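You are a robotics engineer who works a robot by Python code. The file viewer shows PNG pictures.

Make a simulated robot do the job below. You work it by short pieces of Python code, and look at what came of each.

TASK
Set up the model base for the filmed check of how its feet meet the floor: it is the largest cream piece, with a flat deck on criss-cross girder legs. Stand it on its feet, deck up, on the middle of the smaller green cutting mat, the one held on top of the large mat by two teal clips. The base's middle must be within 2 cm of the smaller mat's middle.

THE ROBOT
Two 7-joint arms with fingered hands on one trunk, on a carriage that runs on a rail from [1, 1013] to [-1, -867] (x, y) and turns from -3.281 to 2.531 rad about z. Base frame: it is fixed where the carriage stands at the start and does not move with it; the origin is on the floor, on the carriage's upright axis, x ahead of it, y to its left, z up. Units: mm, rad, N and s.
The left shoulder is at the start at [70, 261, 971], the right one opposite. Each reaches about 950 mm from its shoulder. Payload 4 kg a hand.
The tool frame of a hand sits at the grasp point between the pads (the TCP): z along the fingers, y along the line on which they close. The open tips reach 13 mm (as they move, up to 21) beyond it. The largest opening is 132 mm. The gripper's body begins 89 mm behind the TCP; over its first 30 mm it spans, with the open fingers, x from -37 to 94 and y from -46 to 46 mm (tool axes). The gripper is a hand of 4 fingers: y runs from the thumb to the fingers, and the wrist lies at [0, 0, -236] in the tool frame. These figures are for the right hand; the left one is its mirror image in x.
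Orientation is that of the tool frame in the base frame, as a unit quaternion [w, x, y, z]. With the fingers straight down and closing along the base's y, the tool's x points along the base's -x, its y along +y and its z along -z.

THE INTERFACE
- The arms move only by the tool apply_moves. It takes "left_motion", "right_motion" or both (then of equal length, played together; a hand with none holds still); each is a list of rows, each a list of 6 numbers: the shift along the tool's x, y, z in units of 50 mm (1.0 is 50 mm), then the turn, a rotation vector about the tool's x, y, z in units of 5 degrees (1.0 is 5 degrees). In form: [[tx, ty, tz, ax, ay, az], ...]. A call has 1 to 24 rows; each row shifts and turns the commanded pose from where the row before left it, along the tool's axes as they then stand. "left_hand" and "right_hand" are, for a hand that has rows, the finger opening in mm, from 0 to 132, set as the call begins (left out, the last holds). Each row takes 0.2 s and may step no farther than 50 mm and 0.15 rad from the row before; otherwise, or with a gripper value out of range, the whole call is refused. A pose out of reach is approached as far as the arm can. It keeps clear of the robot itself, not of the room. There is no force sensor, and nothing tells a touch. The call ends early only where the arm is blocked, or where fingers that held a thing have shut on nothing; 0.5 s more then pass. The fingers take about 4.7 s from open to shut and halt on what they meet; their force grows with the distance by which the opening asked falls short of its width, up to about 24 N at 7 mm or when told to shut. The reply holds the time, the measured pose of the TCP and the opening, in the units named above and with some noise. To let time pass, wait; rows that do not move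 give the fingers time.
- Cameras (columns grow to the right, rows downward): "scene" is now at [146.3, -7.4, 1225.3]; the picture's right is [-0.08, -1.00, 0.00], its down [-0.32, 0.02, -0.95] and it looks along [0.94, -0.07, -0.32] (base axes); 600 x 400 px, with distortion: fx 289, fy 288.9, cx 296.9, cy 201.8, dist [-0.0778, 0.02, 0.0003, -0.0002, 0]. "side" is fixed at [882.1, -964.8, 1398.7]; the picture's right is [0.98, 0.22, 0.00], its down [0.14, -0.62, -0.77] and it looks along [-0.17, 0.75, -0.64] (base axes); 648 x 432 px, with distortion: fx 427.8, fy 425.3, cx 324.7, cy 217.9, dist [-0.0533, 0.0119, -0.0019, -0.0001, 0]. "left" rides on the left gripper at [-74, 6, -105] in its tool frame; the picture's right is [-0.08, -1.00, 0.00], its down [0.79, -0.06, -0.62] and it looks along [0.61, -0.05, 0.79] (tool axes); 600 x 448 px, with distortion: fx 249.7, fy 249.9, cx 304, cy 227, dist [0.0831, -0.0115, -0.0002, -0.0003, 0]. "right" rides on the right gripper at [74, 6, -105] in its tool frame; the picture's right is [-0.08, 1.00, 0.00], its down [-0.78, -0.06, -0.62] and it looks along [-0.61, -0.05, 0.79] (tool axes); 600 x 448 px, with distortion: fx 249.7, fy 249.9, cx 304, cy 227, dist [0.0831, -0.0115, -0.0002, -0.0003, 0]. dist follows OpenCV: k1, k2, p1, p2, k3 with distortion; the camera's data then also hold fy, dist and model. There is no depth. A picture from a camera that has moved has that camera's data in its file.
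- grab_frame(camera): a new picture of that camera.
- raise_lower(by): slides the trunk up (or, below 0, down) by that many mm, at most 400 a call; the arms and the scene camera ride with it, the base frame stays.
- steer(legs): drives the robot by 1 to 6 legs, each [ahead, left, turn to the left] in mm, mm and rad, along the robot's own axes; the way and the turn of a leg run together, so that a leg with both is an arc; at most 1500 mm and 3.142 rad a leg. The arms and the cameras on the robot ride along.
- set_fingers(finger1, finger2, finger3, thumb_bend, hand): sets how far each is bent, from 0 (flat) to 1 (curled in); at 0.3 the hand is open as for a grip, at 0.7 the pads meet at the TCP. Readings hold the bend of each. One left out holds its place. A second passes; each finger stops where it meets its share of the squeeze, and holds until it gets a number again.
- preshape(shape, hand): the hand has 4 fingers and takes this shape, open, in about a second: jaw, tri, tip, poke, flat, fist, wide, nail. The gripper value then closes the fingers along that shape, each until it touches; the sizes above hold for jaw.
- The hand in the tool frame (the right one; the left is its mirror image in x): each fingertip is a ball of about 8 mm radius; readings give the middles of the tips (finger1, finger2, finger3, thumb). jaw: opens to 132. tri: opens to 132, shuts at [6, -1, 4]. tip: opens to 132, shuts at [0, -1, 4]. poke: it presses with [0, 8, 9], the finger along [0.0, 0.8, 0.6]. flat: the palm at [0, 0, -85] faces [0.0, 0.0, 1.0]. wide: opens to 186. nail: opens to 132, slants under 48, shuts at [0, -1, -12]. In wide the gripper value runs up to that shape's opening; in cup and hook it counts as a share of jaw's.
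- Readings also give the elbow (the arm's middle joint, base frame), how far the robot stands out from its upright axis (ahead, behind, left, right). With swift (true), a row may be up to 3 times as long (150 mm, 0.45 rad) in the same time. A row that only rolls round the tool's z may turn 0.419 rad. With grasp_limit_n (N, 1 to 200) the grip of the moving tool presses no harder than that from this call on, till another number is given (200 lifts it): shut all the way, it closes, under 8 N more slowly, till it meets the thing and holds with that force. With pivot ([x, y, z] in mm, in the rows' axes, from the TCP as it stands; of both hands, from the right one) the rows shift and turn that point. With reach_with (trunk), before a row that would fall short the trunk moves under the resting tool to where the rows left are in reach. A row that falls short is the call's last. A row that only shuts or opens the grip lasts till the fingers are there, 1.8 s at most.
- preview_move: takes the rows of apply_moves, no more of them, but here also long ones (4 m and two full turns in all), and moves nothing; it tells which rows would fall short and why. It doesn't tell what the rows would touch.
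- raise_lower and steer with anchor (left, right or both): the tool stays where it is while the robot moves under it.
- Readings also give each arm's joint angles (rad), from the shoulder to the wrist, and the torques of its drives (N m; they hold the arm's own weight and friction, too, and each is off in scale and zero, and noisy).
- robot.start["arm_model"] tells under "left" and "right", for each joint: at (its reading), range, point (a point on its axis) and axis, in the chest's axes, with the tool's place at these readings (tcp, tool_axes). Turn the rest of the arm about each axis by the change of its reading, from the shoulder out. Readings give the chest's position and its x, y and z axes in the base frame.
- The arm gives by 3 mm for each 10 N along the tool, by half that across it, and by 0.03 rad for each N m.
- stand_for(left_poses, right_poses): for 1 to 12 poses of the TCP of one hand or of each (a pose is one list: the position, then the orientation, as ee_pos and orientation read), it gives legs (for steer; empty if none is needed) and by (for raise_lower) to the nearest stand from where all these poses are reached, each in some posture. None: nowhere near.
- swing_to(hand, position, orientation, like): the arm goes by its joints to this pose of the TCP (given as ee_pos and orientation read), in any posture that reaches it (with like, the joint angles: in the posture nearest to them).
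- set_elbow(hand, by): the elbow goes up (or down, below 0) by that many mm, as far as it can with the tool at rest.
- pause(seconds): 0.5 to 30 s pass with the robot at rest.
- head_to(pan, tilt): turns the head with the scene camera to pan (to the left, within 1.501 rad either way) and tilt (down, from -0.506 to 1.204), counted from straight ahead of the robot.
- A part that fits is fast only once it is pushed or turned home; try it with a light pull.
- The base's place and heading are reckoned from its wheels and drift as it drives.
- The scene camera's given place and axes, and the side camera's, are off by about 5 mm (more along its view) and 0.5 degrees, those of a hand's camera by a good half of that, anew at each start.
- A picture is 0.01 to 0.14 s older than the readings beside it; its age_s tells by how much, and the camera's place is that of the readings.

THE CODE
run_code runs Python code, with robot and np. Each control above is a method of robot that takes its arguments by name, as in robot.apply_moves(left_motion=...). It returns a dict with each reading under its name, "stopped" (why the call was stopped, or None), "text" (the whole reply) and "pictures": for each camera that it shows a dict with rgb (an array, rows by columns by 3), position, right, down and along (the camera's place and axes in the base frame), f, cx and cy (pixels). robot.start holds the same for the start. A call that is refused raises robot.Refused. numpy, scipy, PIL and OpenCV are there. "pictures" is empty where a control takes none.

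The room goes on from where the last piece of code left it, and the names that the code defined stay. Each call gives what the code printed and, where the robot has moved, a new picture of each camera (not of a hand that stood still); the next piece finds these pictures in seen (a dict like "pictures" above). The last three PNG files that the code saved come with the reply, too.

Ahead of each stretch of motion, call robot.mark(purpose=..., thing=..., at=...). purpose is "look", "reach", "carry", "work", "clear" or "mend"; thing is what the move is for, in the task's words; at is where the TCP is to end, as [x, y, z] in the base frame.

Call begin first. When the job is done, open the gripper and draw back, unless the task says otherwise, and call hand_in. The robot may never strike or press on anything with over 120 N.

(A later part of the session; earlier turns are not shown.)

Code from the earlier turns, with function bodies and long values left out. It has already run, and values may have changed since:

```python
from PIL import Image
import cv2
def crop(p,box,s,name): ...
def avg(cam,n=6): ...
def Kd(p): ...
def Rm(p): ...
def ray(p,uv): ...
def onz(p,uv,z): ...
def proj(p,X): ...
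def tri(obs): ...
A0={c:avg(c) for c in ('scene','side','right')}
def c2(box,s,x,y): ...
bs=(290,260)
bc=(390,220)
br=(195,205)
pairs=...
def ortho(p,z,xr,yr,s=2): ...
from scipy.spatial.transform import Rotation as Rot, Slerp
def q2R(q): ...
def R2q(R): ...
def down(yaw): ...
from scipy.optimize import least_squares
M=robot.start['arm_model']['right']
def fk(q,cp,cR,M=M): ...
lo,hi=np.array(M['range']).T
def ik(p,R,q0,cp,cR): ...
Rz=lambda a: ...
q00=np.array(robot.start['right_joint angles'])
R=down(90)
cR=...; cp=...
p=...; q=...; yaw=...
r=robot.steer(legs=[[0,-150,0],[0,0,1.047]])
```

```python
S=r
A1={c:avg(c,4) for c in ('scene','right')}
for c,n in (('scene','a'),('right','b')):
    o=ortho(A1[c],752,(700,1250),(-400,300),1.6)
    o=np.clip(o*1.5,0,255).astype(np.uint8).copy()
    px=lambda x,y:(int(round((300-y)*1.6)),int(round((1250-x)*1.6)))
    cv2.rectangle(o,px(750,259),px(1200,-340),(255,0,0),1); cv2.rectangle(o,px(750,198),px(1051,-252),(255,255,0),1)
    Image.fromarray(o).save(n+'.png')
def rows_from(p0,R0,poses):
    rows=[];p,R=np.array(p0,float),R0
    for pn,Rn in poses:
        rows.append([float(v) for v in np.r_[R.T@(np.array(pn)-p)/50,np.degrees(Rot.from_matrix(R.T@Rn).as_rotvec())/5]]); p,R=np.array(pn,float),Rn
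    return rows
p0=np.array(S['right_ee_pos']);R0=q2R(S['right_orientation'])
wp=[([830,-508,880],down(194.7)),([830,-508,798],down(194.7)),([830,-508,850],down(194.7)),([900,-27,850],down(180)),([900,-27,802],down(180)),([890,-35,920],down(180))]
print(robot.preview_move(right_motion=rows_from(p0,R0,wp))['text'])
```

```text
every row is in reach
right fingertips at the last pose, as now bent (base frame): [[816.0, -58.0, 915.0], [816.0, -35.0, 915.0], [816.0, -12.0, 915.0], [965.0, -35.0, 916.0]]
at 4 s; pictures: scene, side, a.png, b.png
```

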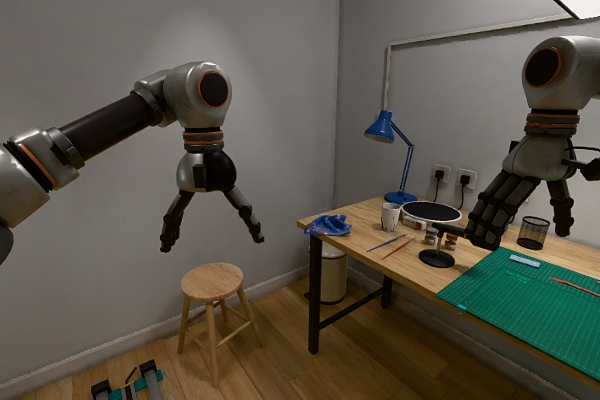

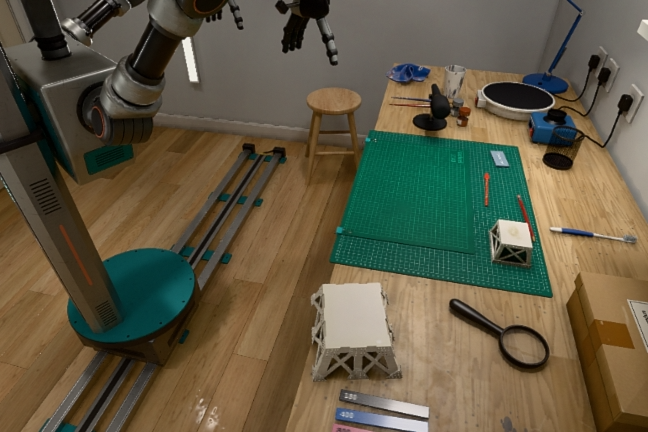

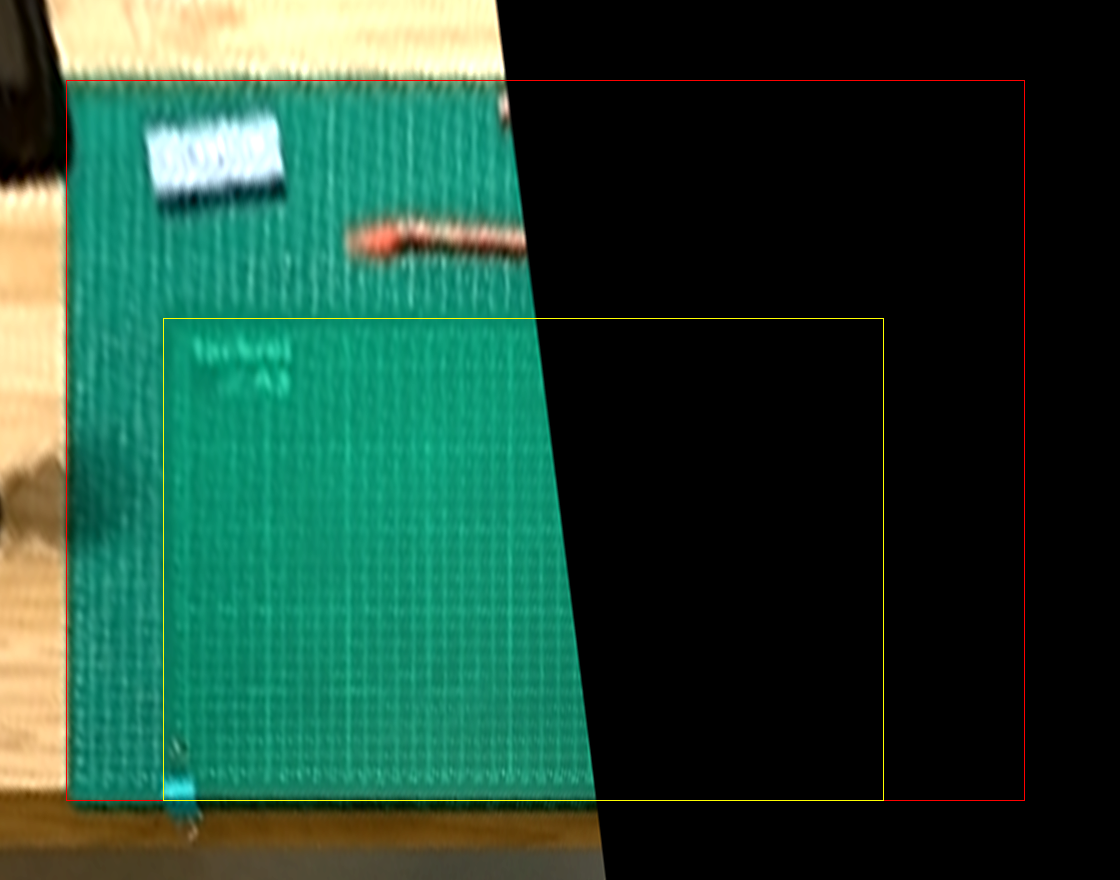

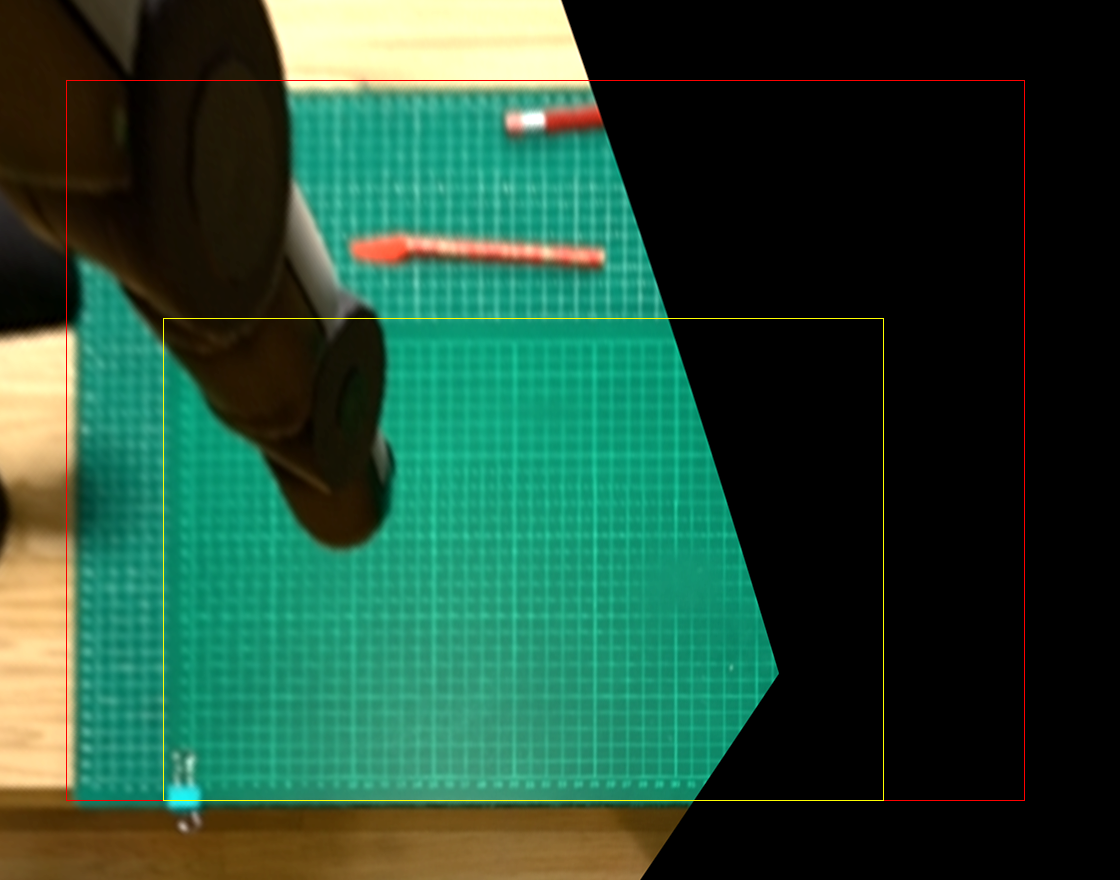

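```python
from scipy.special import comb
def ease(n,ramp=3):
    v=np.array([min(1,(i+.7)/ramp,(n-i-.3)/ramp) for i in range(n)]); return np.cumsum(v)/v.sum()
def bez(ctrl,ss):
    ctrl=np.array(ctrl,float);k=len(ctrl)-1;t=np.linspace(0,1,600)
    B=sum(comb(k,i)*((1-t)**(k-i)*t**i)[:,None]*ctrl[i] for i in range(k+1))
    L=np.r_[0,np.cumsum(np.linalg.norm(np.diff(B,axis=0),axis=1))];L/=L[-1]
    return np.stack([np.interp(ss,L,B[:,j]) for j in range(3)],1)
def slerp(R0,R1,ss): return Slerp([0,1],Rot.from_matrix([R0,R1]))(np.clip(ss,0,1)).as_matrix()
ss=ease(18)
pre=np.array([830,-508,862.])
pts=bez([p0,[800,-440,965],pre],ss); Rs=slerp(R0,down(194.7),ss)
rows=rows_from(p0,R0,zip(pts,Rs)); print(max(np.linalg.norm(x[:3]) for x in rows))
robot.mark(purpose="reach",thing="the model base (largest cream piece)",at=[830,-508,798])
S=robot.apply_moves(right_motion=rows,right_hand=132)
print(S['text'])
```

```text
0.8605802639184759
time: 8.2
left_ee_pos: [235.3, 413.5, 1011.6]
left_orientation: [0.0, -0.485, 0.874, 0.0]
left_opening: 131.9
left_shape: jaw
left_bend: [0.3, 0.3, 0.3, 0.3]
left_fingertips: [[-23.2, 73.9, 4.7], [-0.4, 74.0, 5.3], [23.2, 74.2, 5.0], [0.8, -76.7, 3.4]]
left_joint angles: [1.963, 0.276, -1.449, 0.972, -1.372, 1.967, -0.81]
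left_joint torques: [34.56, -0.46, 7.45, -1.91, 0.84, -0.1, -0.05]
left_elbow: [-70.0, 369.8, 1115.5]
right_ee_pos: [830.4, -509.0, 860.8]
right_orientation: [0.0, 0.792, -0.61, -0.001]
right_opening: 131.9
right_shape: jaw
right_bend: [0.3, 0.3, 0.3, 0.3]
right_fingertips: [[22.6, 74.5, 5.2], [-0.4, 74.6, 5.7], [-22.2, 74.6, 4.7], [-0.4, -74.4, 3.5]]
right_joint angles: [0.916, 2.026, -1.136, 0.806, -1.26, 1.641, -0.391]
right_joint torques: [-2.23, 15.82, 7.17, -2.27, 0.78, -0.12, 0.01]
right_elbow: [500.2, -501.0, 1063.9]
right joints allow a turn about the tool's z of: [3.491, -2.618]
trunk travel left (down, up): [-448.0, 492.0]
robot x, y, heading: [-2.8, -149.6, 1.013]
stands out: [1231.0, 850.0, 829.0, 969.0]
chest position: [0.2, -151.6, 970.9]
chest axes: [[0.5289, 0.8487, 0.0001], [-0.8487, 0.5289, 0.0], [-0.0001, -0.0001, 1.0]]
head pan, tilt: [-0.077, 0.33]
at 8 s; pictures: scene, right, side
```

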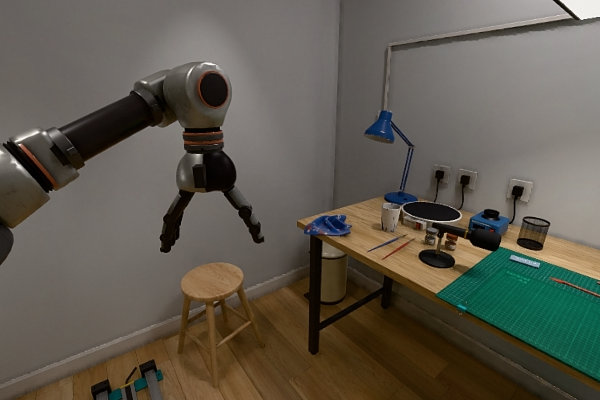

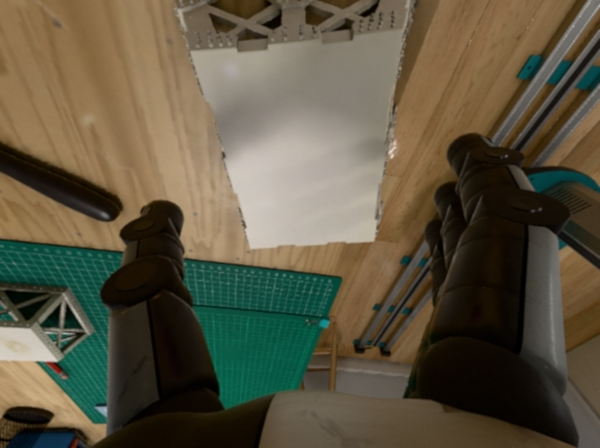

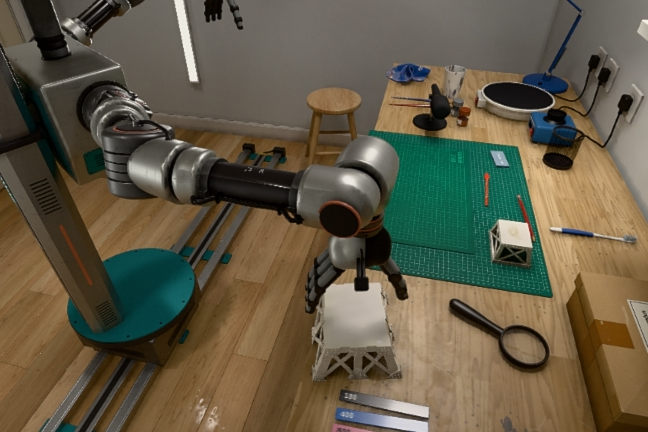

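```python
A2={c:avg(c,6) for c in ('side','right')}
crop(A2['right'],(160,0,440,270),4,'a.png')
# rectify the near long side from the start pictures
def rect_face(p,TL,TR,BL,BR,s=6):
    TL,TR,BL,BR=map(np.array,(TL,TR,BL,BR)); c=(TL+TR)/2;u=(TR-TL)/np.linalg.norm(TR-TL);d=(BL+BR)/2-c; d=d-u*(d@u); d=d/abs(d[2])
    us=np.arange(-100,100,1/s);ds=np.arange(-5,66,1/s)
    pts=c+us[None,:,None]*u+ds[:,None,None]*d
    uv=proj(p,pts.reshape(-1,3)).reshape(len(ds),len(us),2).astype(np.float32)
    im=cv2.remap(p['rgb'],uv[...,0],uv[...,1],cv2.INTER_CUBIC).copy()
    for dz in range(0,61,10): cv2.line(im,(0,(dz+5)*s),(30,(dz+5)*s),(255,0,0),1)
    for x in (-23,0,23):
        for dz in (5,10,15,20): cv2.circle(im,((x+100)*s,(dz+5)*s),2,(255,0,0),-1)
    return im
ims=[]
for cam,b,s,cs in (('scene',bc,8,[(462,412),(745,335),(428,614),(803,500)]),('right',br,7,[(612,316),(160,438),(668,95),(106,260)])):
    X=[onz(A0[cam],c2(b,s,*c),z) for c,z in zip(cs,(808.5,808.5,748,748))]; ims.append(rect_face(A0[cam],*X))
X=[onz(A0['side'],c2(bs,7,*c),z) for c,z in zip([(250,618),(708,600),(163,850),(788,825)],(808.5,808.5,748,748))]; ims.append(rect_face(A0['side'],*X))
Image.fromarray(np.vstack(ims)).save('b.png')
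# fingertips in the side picture
def tips(S):
    return np.array(S['right_ee_pos'])+np.array(S['right_fingertips'])@q2R(S['right_orientation']).T
def marked(p,box,s,X,name):
    im=np.array(Image.fromarray(p['rgb']).crop(box).resize(((box[2]-box[0])*s,(box[3]-box[1])*s),Image.LANCZOS))
    im=(255*(im/255.)**0.7).astype(np.uint8)
    for u,v in proj(p,X): cv2.circle(im,(int((u+.5-box[0])*s),int((v+.5-box[1])*s)),4,(255,0,0),-1)
    Image.fromarray(im).save(name)
marked(A2['side'],(290,240,430,390),7,tips(S),'c.png')
```

```text
at 8 s; pictures: a.png, b.png, c.png
```

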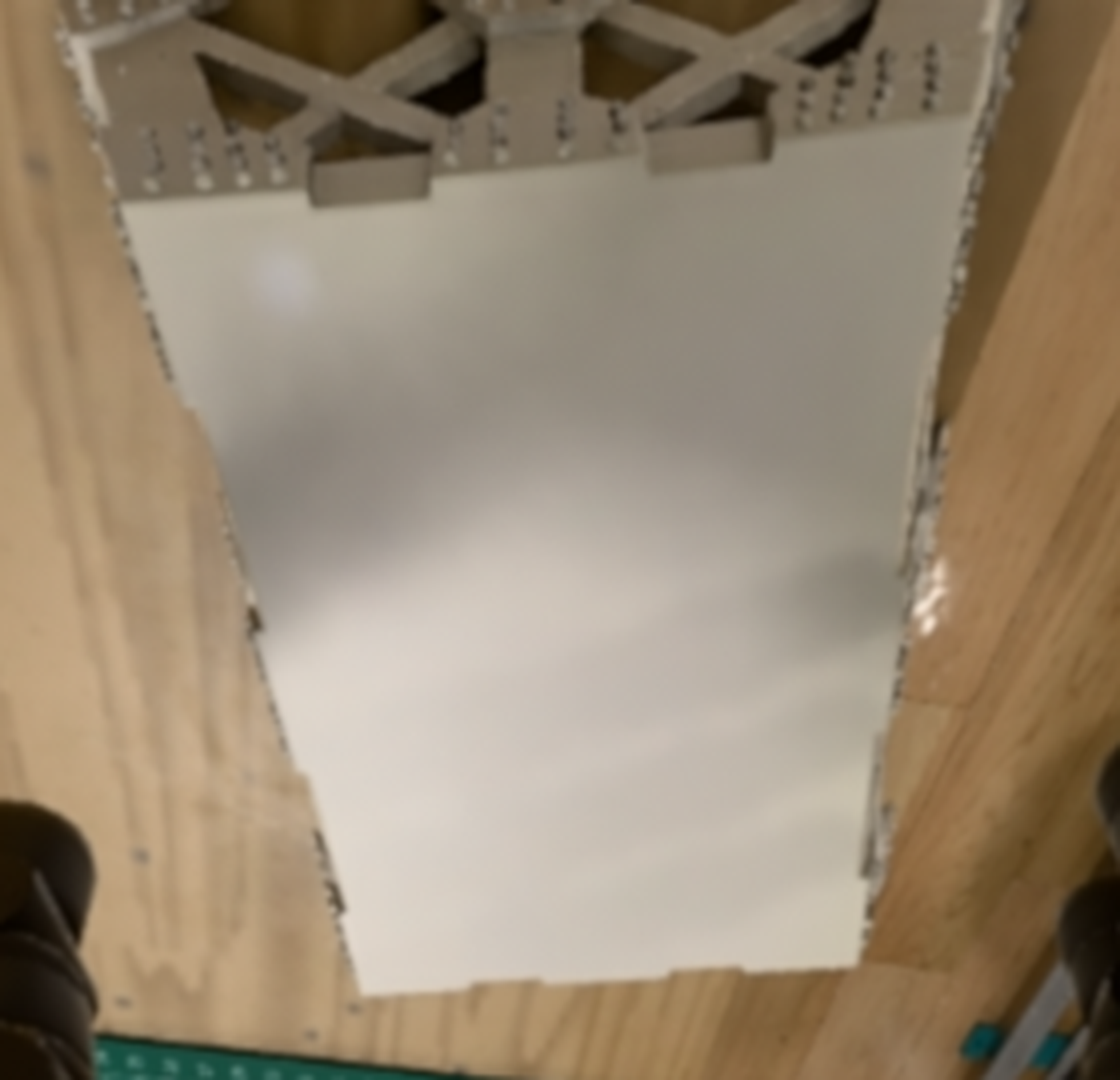

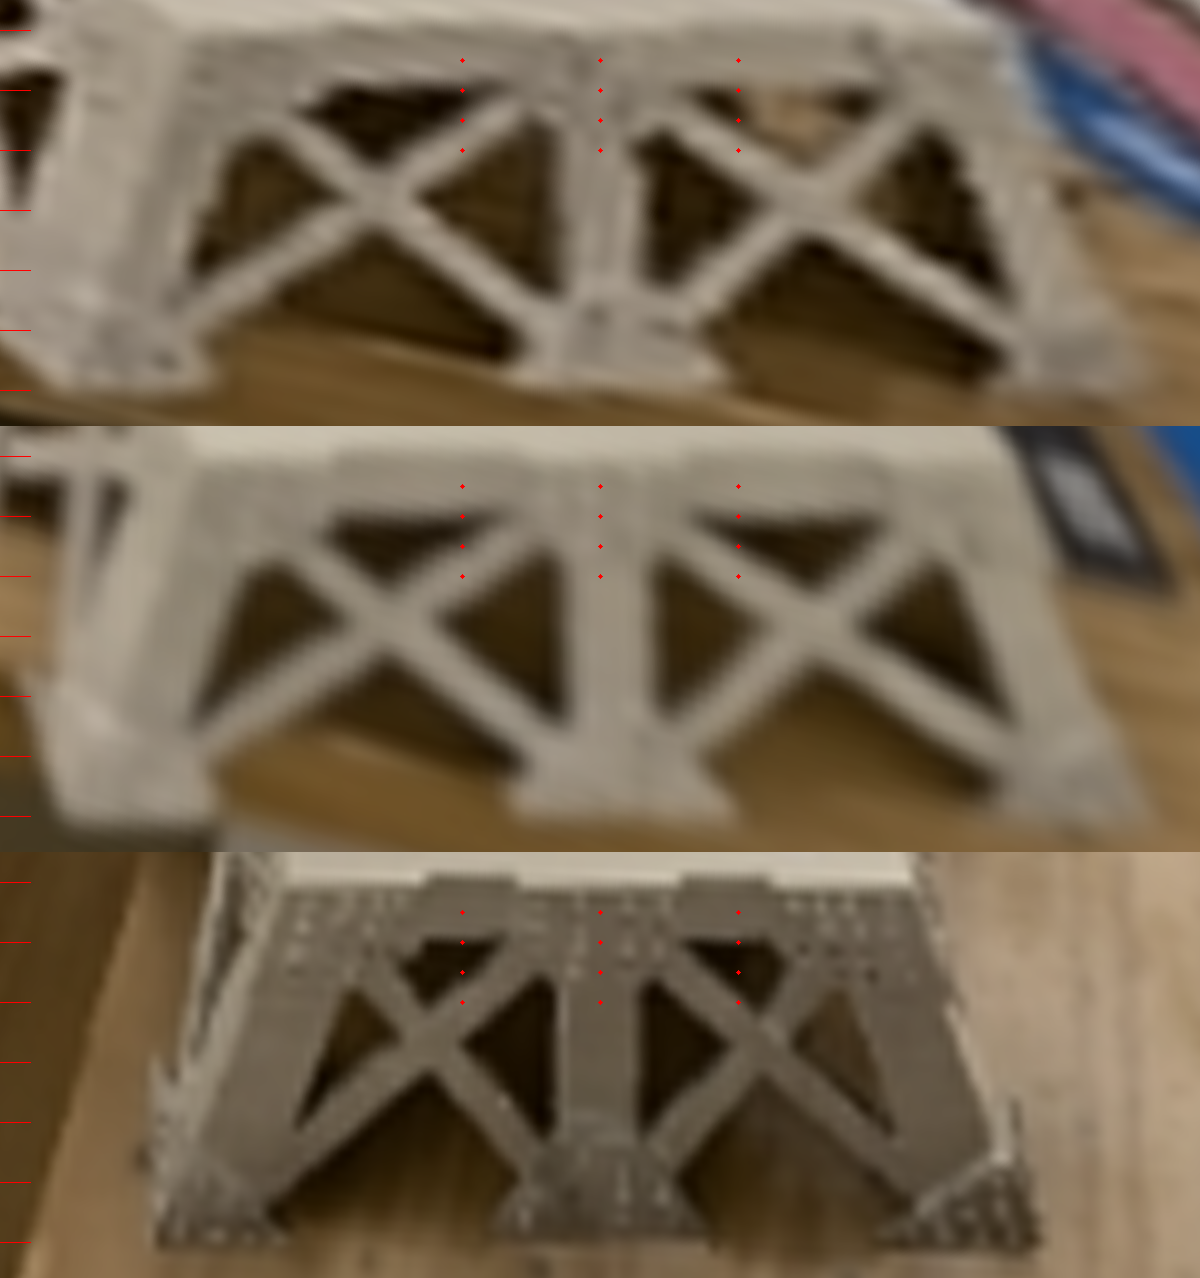

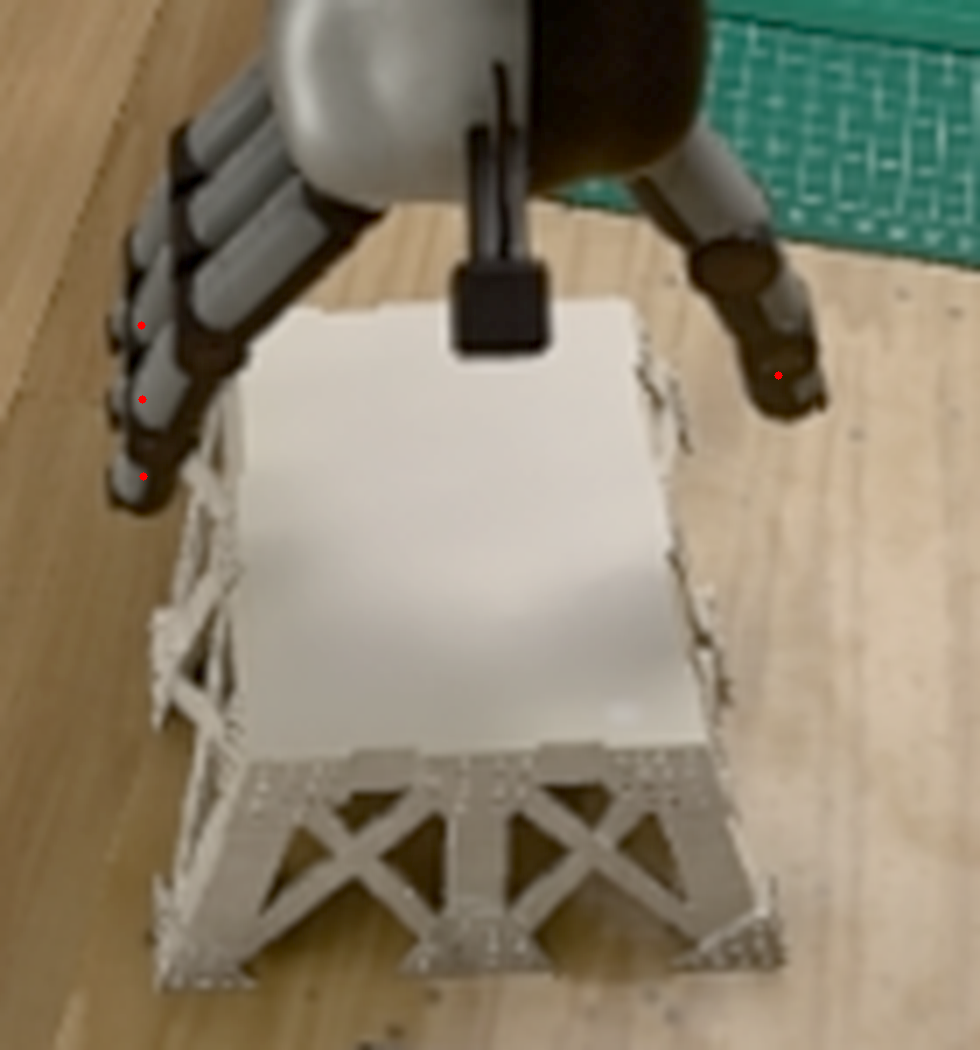

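```python
uv=[c2((160,0),4,*c) for c in [(858,965),(362,997),(121,203),(972,115)]]
for z in (804,806,808,810):
    X=np.array([onz(A2['right'],u,z) for u in uv]); a=(X[1]+X[2]-X[0]-X[3])/2;b=(X[0]+X[1]-X[2]-X[3])/2
    print(z,X.mean(0).round(1),np.linalg.norm(a).round(1),np.linalg.norm(b).round(1),np.degrees(np.arctan2(a[1],a[0])).round(1),np.degrees(np.arctan2(b[1],b[0])).round(1))
for u,k in zip(uv,('deck NL','deck FL','deck FR','deck NR')):
    s,c,r_=pairs[k]; print(tri([(A2['right'],u),(A0['side'],c2(bs,7,*s)),(A0['scene'],c2(bc,8,*c)),(A0['right'],c2(br,7,*r_))]))
print(onz(A2['right'],(342,277),750.5), A2['right']['position'])
```

```text
804 [ 827.6 -506.3  804. ] 108.9 141.4 15.2 105.1
806 [ 827.8 -507.3  806. ] 107.6 139.7 15.2 105.1
808 [ 828.  -508.2  808. ] 106.3 138.0 15.2 105.1
810 [ 828.2 -509.1  810. ] 105.0 136.3 15.2 105.1
(array([ 761.17612559, -455.54625093,  808.62992181]), [2.1, 1.7, 1.5, 1.4])
(array([ 862.25599133, -428.80206705,  808.55663947]), [1.1, 1.7, 1.7, 2.0])
(array([ 897.92231757, -560.13832531,  808.92781749]), [1.4, 0.5, 1.5, 1.0])
(array([ 796.830326  , -586.8004217 ,  808.94969139]), [2.5, 0.8, 1.9, 1.5])
[ 747.82981033 -342.94040158  750.5       ] [ 842.5 -582.7  967.9]
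at 8 s; pictures: none, as the robot has not moved
```

```python
cp_,cR_=pre.copy(),down(194.7)   # commanded pose
def go(pts,Rs,**kw):
    global cp_,cR_,S
    rows=rows_from(cp_,cR_,zip(pts,Rs)); S=robot.apply_moves(right_motion=rows,**kw)
    cp_,cR_=np.array(pts[-1],float),Rs[-1]
    print({k:S[k] for k in S if k in('stopped','time') or (k.startswith('right_'))}); return S
g=np.array([828.5,-508.0,803.5])
ss=ease(6,2.5)
go(bez([cp_,g],ss),slerp(cR_,down(195),ss))
if not S['stopped']:
    go([g],[cR_],right_hand=0,grasp_limit_n=15)
```

```text
{'stopped': None, 'time': 9.9, 'right_ee_pos': [825.8, -507.4, 813.6], 'right_orientation': [-0.02, 0.795, -0.607, 0.014], 'right_opening': 132.0, 'right_shape': 'jaw', 'right_bend': [0.3, 0.3, 0.3, 0.25], 'right_fingertips': [[22.6, 74.5, 5.2], [-0.4, 74.6, 5.7], [-22.2, 74.6, 4.7], [0.1, -81.6, 2.0]], 'right_joint angles': [1.082, 2.047, -1.333, 0.923, -1.255, 1.497, -0.356], 'right_joint torques': [-4.64, 6.11, 0.78, -0.72, -0.99, 0.7, 0.14], 'right_elbow': [487.1, -519.3, 1044.9]}
{'stopped': None, 'time': 14.9, 'right_ee_pos': [829.3, -506.3, 814.1], 'right_orientation': [-0.024, 0.794, -0.607, 0.017], 'right_opening': 46.8, 'right_shape': 'jaw', 'right_bend': [0.66, 0.67, 0.66, 0.43], 'right_fingertips': [[22.3, 14.4, 6.5], [0.2, 12.2, 6.1], [-22.7, 14.2, 6.0], [0.2, -67.0, 0.3]], 'right_joint angles': [1.079, 2.046, -1.328, 0.918, -1.255, 1.497, -0.356], 'right_joint torques': [-6.14, 6.27, -0.33, -0.71, -1.36, 2.13, 0.05], 'right_elbow': [483.9, -517.2, 1043.6]}
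at 15 s; pictures: scene, right, side
```

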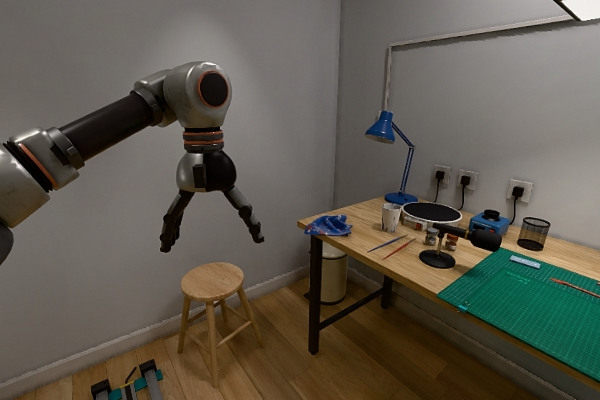

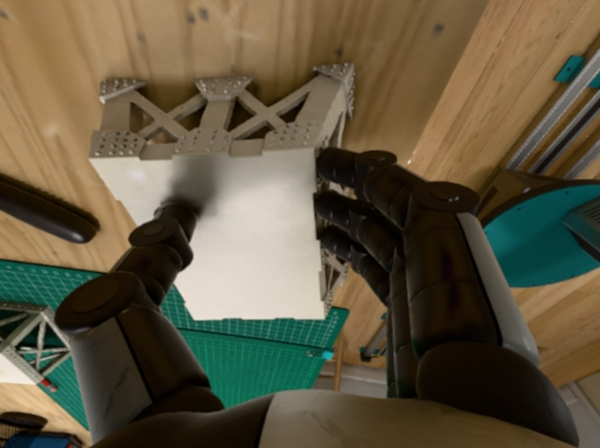

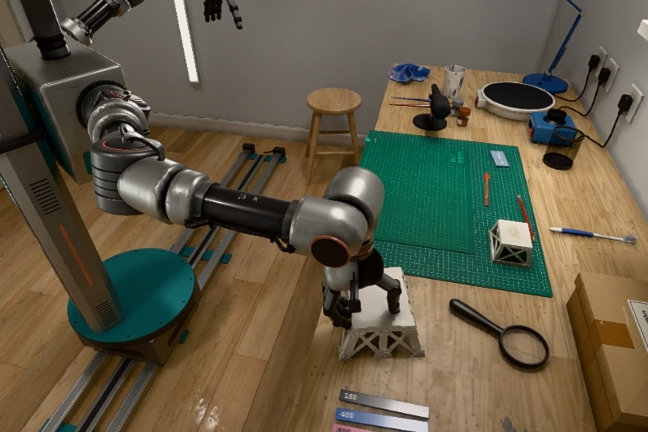

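```python
A3={c:avg(c,3) for c in ('side','right')}
crop(A3['right'],(70,50,380,340),4,'a.png')
marked(A3['side'],(310,240,450,390),7,tips(S),'b.png')
print(tips(S).round(1))
uv=[(324,318),(192,319),(89,158),(315,149)]
for z in (807,809):
    X=np.array([onz(A3['right'],u,z) for u in uv]); a=(X[1]+X[2]-X[0]-X[3])/2;b=(X[0]+X[1]-X[2]-X[3])/2
    print(X.round(1));print(z,X.mean(0).round(1),np.linalg.norm(a).round(1),np.linalg.norm(b).round(1),np.degrees(np.arctan2(a[1],a[0])).round(1),np.degrees(np.arctan2(b[1],b[0])).round(1))
```

```text
[[ 821.6 -531.5  806.7]
 [ 817.9 -509.6  807.3]
 [ 810.  -488.   807.3]
 [ 893.9 -488.9  817.7]]
[[ 794.7 -408.   807. ]
 [ 898.7 -378.9  807. ]
 [ 934.2 -511.7  807. ]
 [ 830.5 -539.9  807. ]]
807 [ 864.5 -459.6  807. ] 107.7 137.1 15.4 105.1
[[ 795.5 -411.1  809. ]
 [ 897.6 -382.6  809. ]
 [ 932.5 -512.9  809. ]
 [ 830.6 -540.6  809. ]]
809 [ 864.1 -461.8  809. ] 105.8 134.6 15.4 105.1
at 15 s; pictures: a.png, b.png
```

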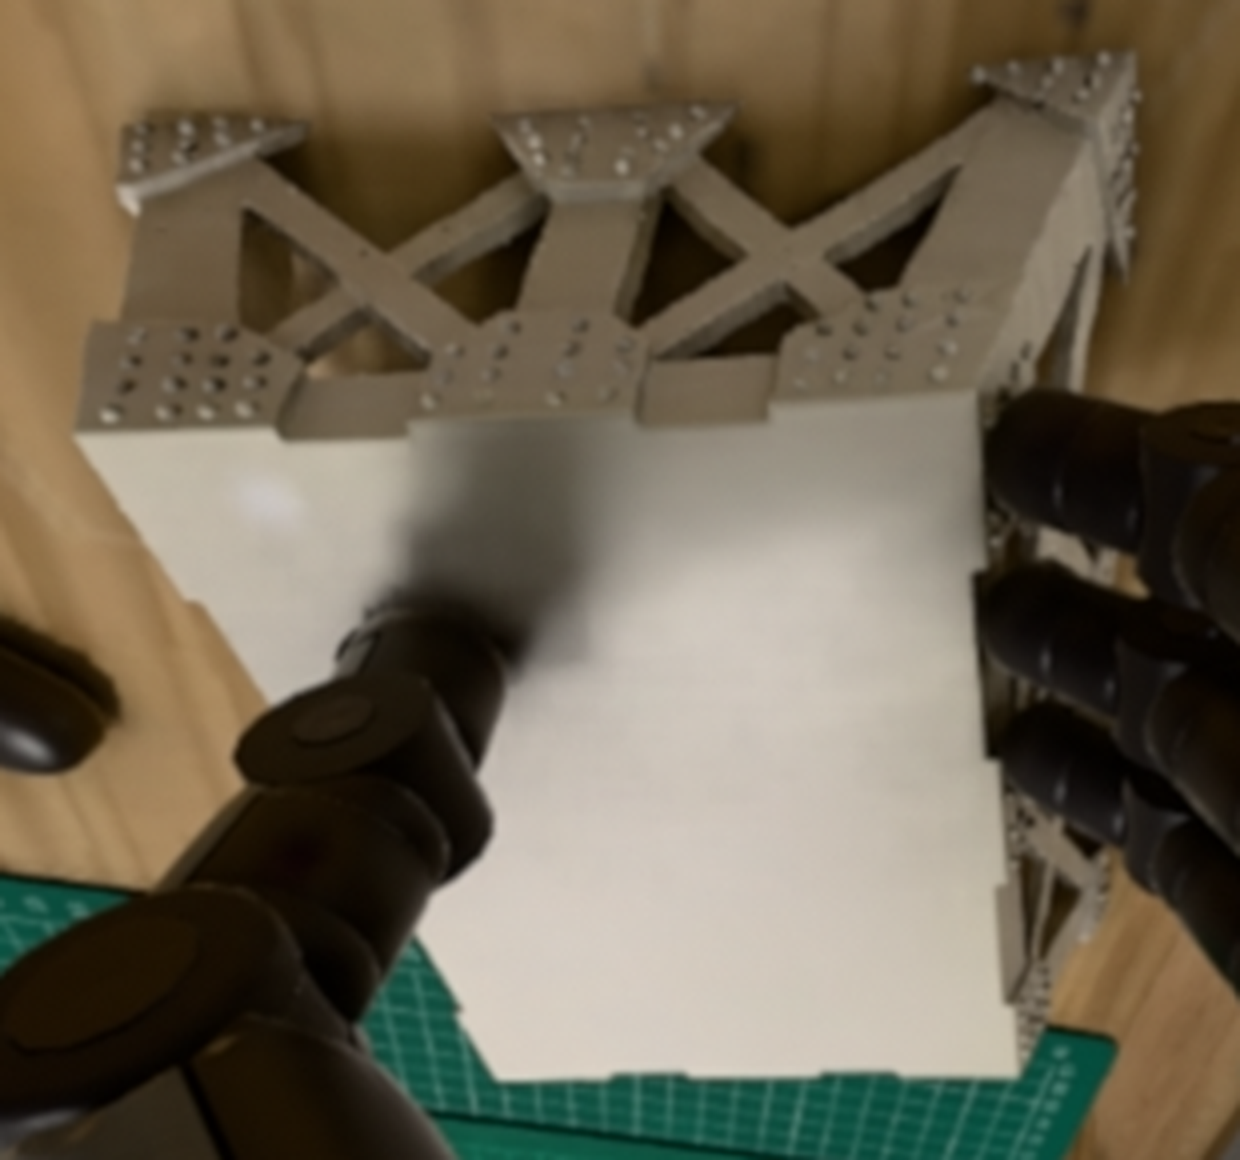

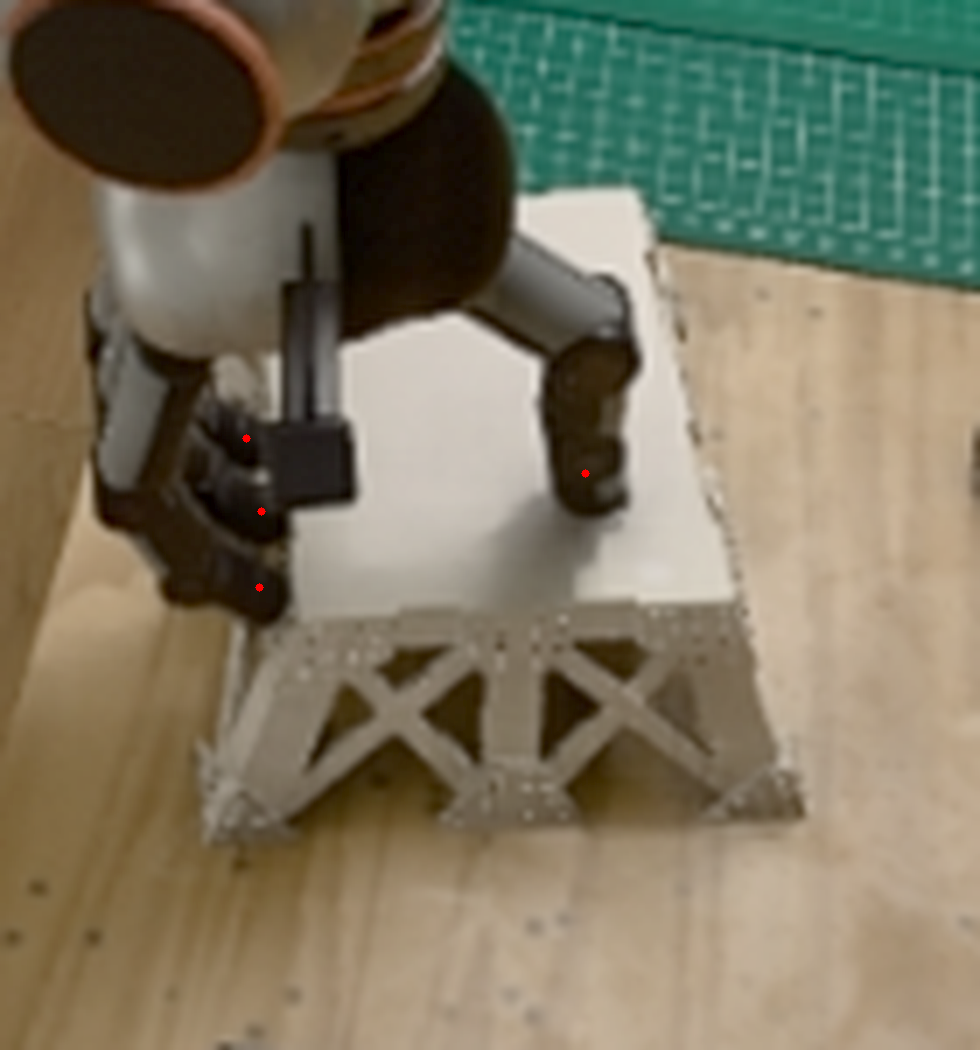

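```python
robot.mark(purpose="mend",thing="the model base (largest cream piece)",at=[864,-461.5,803.5])
h=np.array([864,-461.5,836.])
pts=[cp_+[0,0,z] for z in (1,5,12,20,27)]
pts+=list(bez([pts[-1],pts[-1]+[2,3,12],h],ease(15,3)))
go(pts,list(slerp(cR_,down(195.2),np.linspace(0,1,len(pts)))),right_hand=132)
```

```text
{'stopped': None, 'time': 19.9, 'right_ee_pos': [862.8, -459.5, 834.8], 'right_orientation': [0.0, 0.794, -0.608, -0.001], 'right_opening': 131.3, 'right_shape': 'jaw', 'right_bend': [0.3, 0.3, 0.3, 0.29], 'right_fingertips': [[22.8, 73.6, 4.4], [-0.4, 73.1, 5.0], [-23.5, 73.6, 5.5], [0.0, -74.9, 3.6]], 'right_joint angles': [0.84, 1.904, -1.035, 0.754, -1.299, 1.62, -0.333], 'right_joint torques': [1.19, 18.31, 6.61, -2.04, 0.93, -0.07, 0.03], 'right_elbow': [533.5, -472.4, 1043.9]}
at 20 s; pictures: scene, right, side
```

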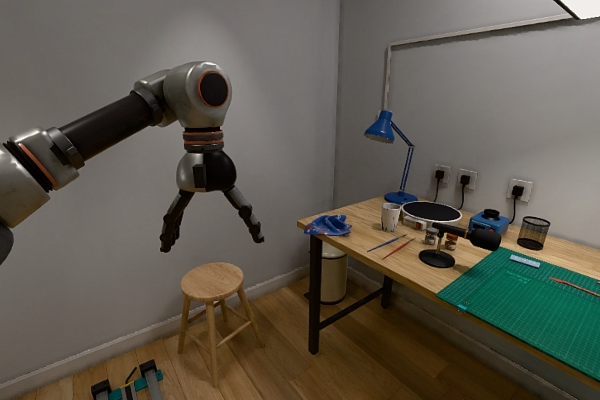

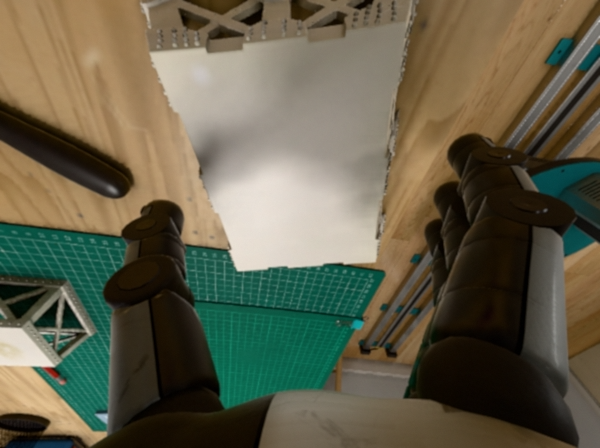

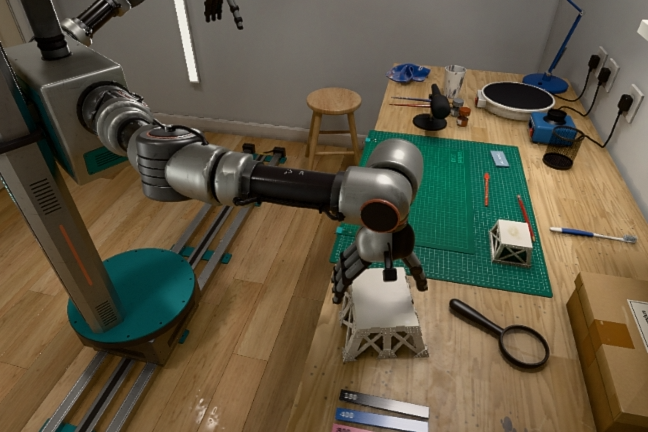

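```python
A4={c:avg(c,3) for c in ('side','right')}
def deck(p,uv,z=809):
    X=np.array([onz(p,u,z) for u in uv]); a=(X[1]+X[2]-X[0]-X[3])/2;b=(X[0]+X[1]-X[2]-X[3])/2
    print(z,X.mean(0).round(1),np.linalg.norm(a).round(1),np.linalg.norm(b).round(1),np.degrees(np.arctan2(a[1],a[0])).round(1),np.degrees(np.arctan2(b[1],b[0])).round(1)); return X
X=deck(A4['right'],[(376,261),(237.5,271),(150,53),(406,22)])
marked(A4['right'],(130,0,430,290),4,X,'a.png'); marked(A4['side'],(310,240,450,390),7,np.vstack([X,tips(S)]),'b.png')
print(A4['right']['position'], cp_+cR_@np.array([74,6,-105]))
```

```text
809 [ 867.9 -459.2  809. ] 105.6 136.4 16.5 106.3
[ 876.3 -532.8  941.1] [ 877.61190025 -534.48435566  941.        ]
at 20 s; pictures: a.png, b.png
```

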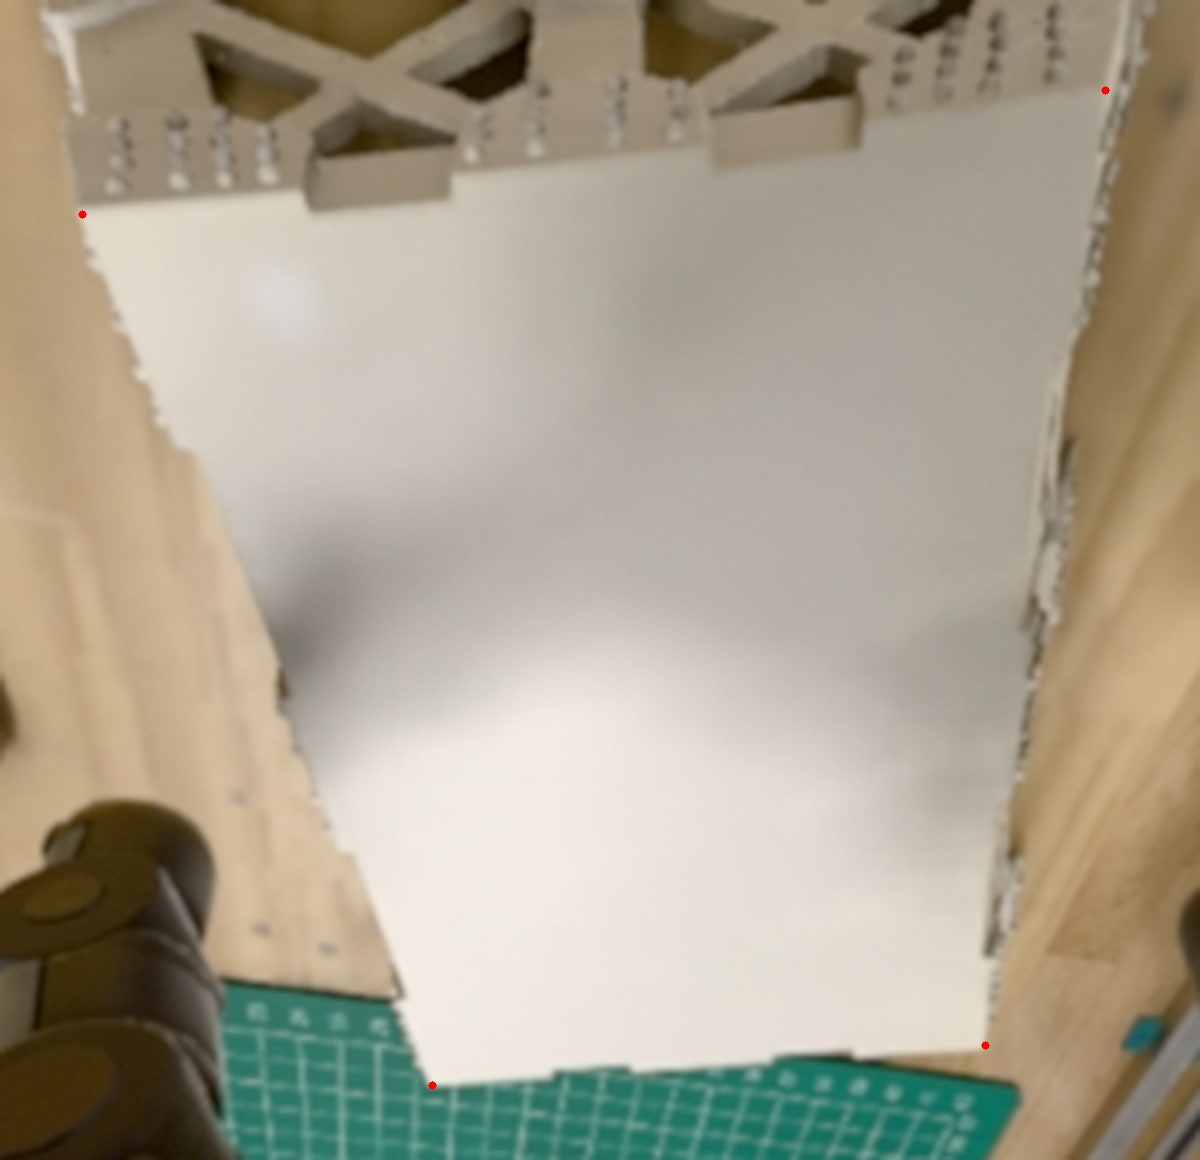

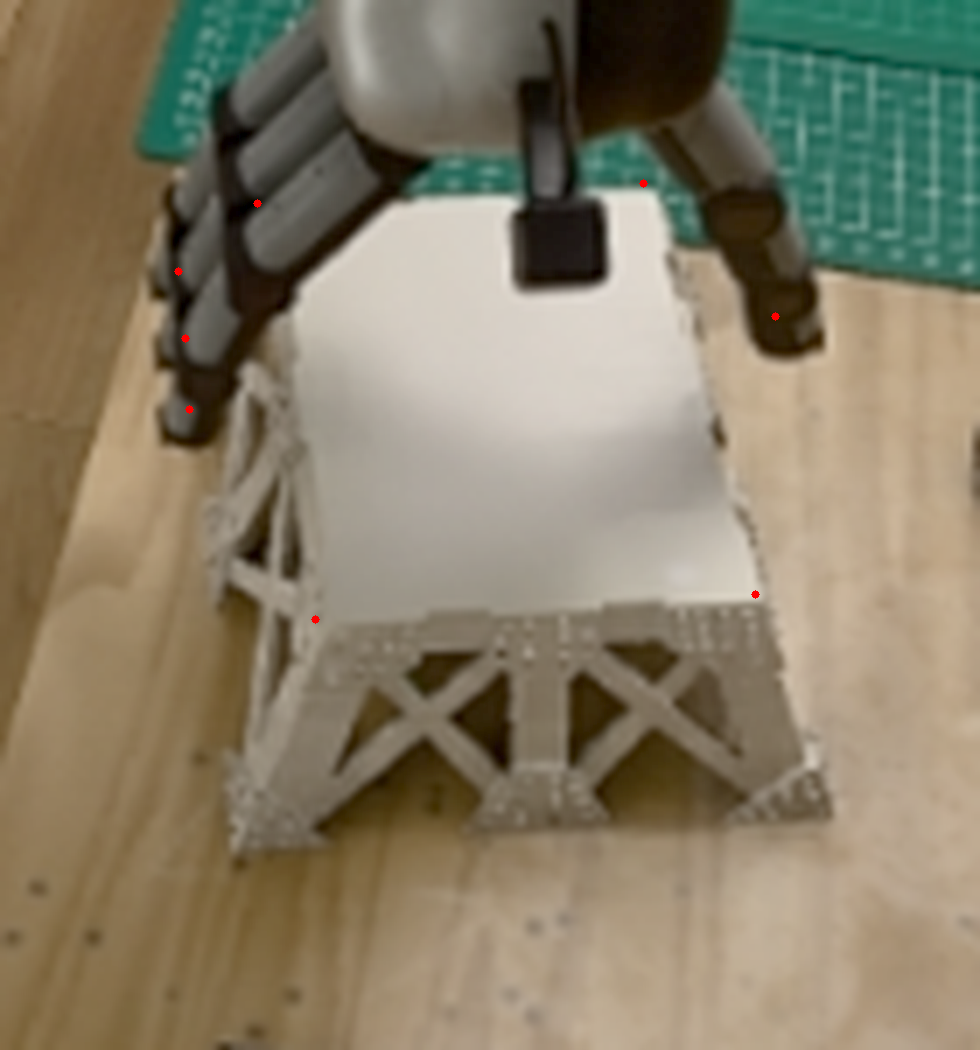

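```python
g=np.array([869.0,-460.0,803.5])
robot.mark(purpose="mend",thing="the model base (largest cream piece)",at=g.tolist())
ss=ease(5,2)
go(bez([cp_,[869,-460,828],g],ss),slerp(cR_,down(196.2),ss))
```

```text
{'stopped': None, 'time': 21.2, 'right_ee_pos': [869.4, -459.5, 802.8], 'right_orientation': [-0.001, 0.8, -0.6, -0.001], 'right_opening': 131.3, 'right_shape': 'jaw', 'right_bend': [0.3, 0.3, 0.3, 0.29], 'right_fingertips': [[22.8, 73.6, 4.4], [-0.4, 73.1, 5.0], [-23.5, 73.6, 5.5], [0.0, -74.9, 3.6]], 'right_joint angles': [0.881, 1.874, -1.138, 0.745, -1.269, 1.557, -0.358], 'right_joint torques': [1.67, 16.79, 6.57, -2.24, 0.87, -0.09, 0.0], 'right_elbow': [536.8, -471.5, 1036.9]}
at 21 s; pictures: scene, right, side
```

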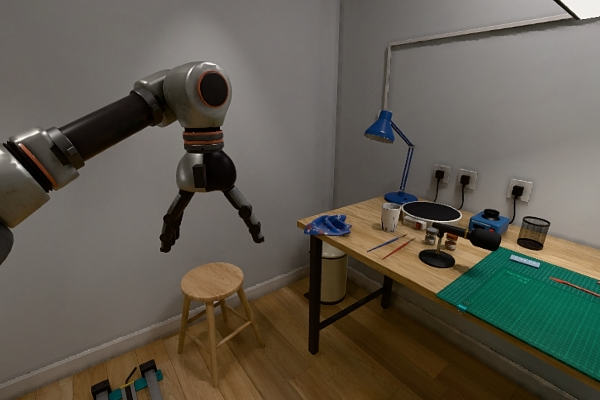

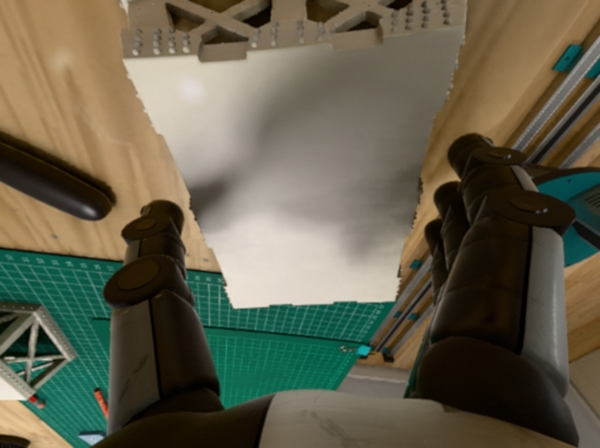

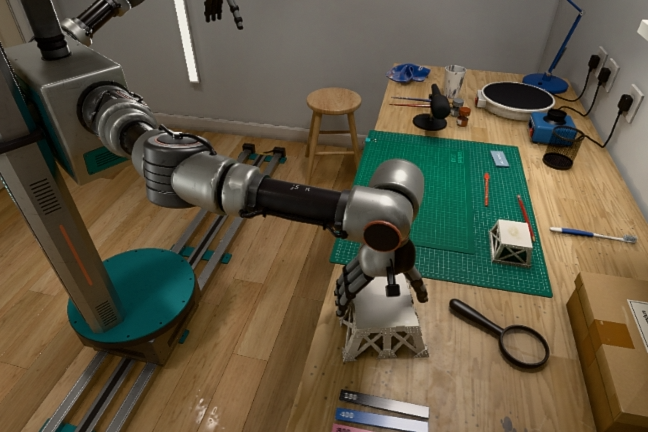

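```python
robot.mark(purpose="reach",thing="the model base (largest cream piece)",at=g.tolist())
go([g],[cR_],right_hand=0,grasp_limit_n=15)
print(tips(S).round(1))
```

```text
{'stopped': None, 'time': 22.9, 'right_ee_pos': [869.4, -459.6, 803.2], 'right_orientation': [-0.001, 0.8, -0.6, -0.001], 'right_opening': 107.7, 'right_shape': 'jaw', 'right_bend': [0.39, 0.37, 0.39, 0.37], 'right_fingertips': [[23.8, 60.0, 5.5], [-0.9, 62.0, 4.6], [-23.3, 58.6, 6.2], [0.4, -66.3, 4.0]], 'right_joint angles': [0.88, 1.874, -1.136, 0.745, -1.271, 1.559, -0.358], 'right_joint torques': [0.38, 15.99, 6.86, -2.49, 0.78, 0.16, 0.0], 'right_elbow': [536.8, -471.5, 1036.9]}
[[ 818.5 -499.2  797.6]
 [ 809.6 -476.1  798.6]
 [ 806.6 -453.6  797. ]
 [ 933.2 -441.4  799.2]]
at 23 s; pictures: scene, right, side
```

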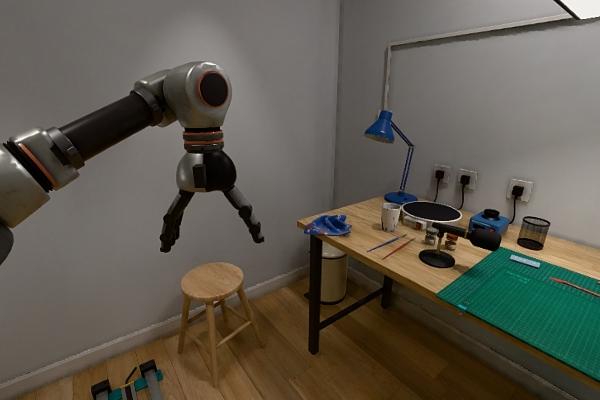

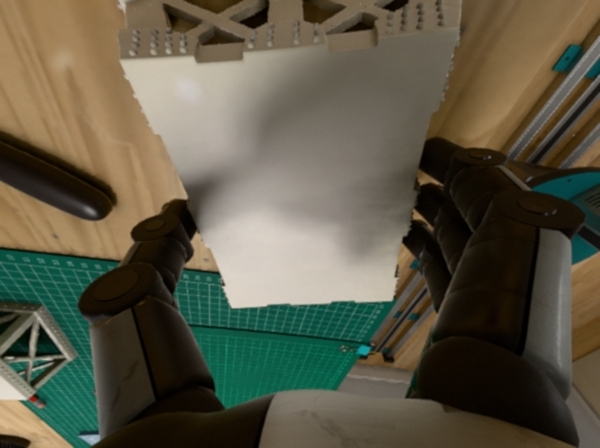

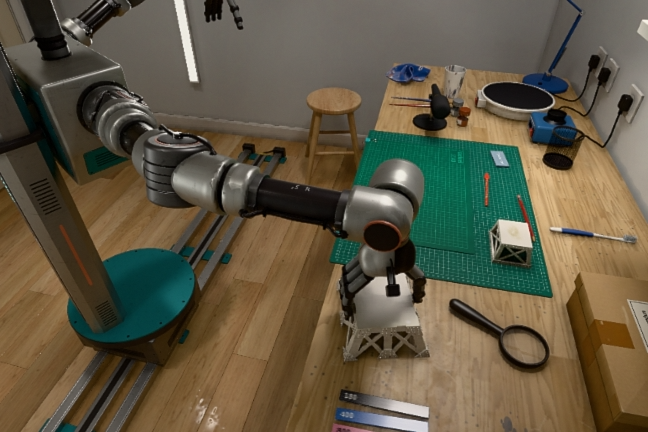

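```python
G0=seen['right']; SG=S
robot.mark(purpose="carry",thing="the model base (largest cream piece)",at=[899,-28,808])
ss=ease(6,2.5)
go(bez([cp_,cp_+[0,0,32]],ss),[cR_]*6)
```

```text
{'stopped': None, 'time': 24.6, 'right_ee_pos': [869.6, -459.4, 834.0], 'right_orientation': [0.0, 0.8, -0.6, -0.002], 'right_opening': 105.8, 'right_shape': 'jaw', 'right_bend': [0.39, 0.38, 0.39, 0.38], 'right_fingertips': [[23.3, 58.6, 5.6], [-0.2, 60.4, 5.7], [-23.3, 58.6, 6.2], [0.5, -64.5, 3.7]], 'right_joint angles': [0.843, 1.876, -0.995, 0.714, -1.34, 1.641, -0.363], 'right_joint torques': [0.74, 18.14, 7.35, -2.15, 0.91, -0.08, -0.06], 'right_elbow': [538.6, -468.8, 1041.3]}
at 25 s; pictures: scene, right, side
```

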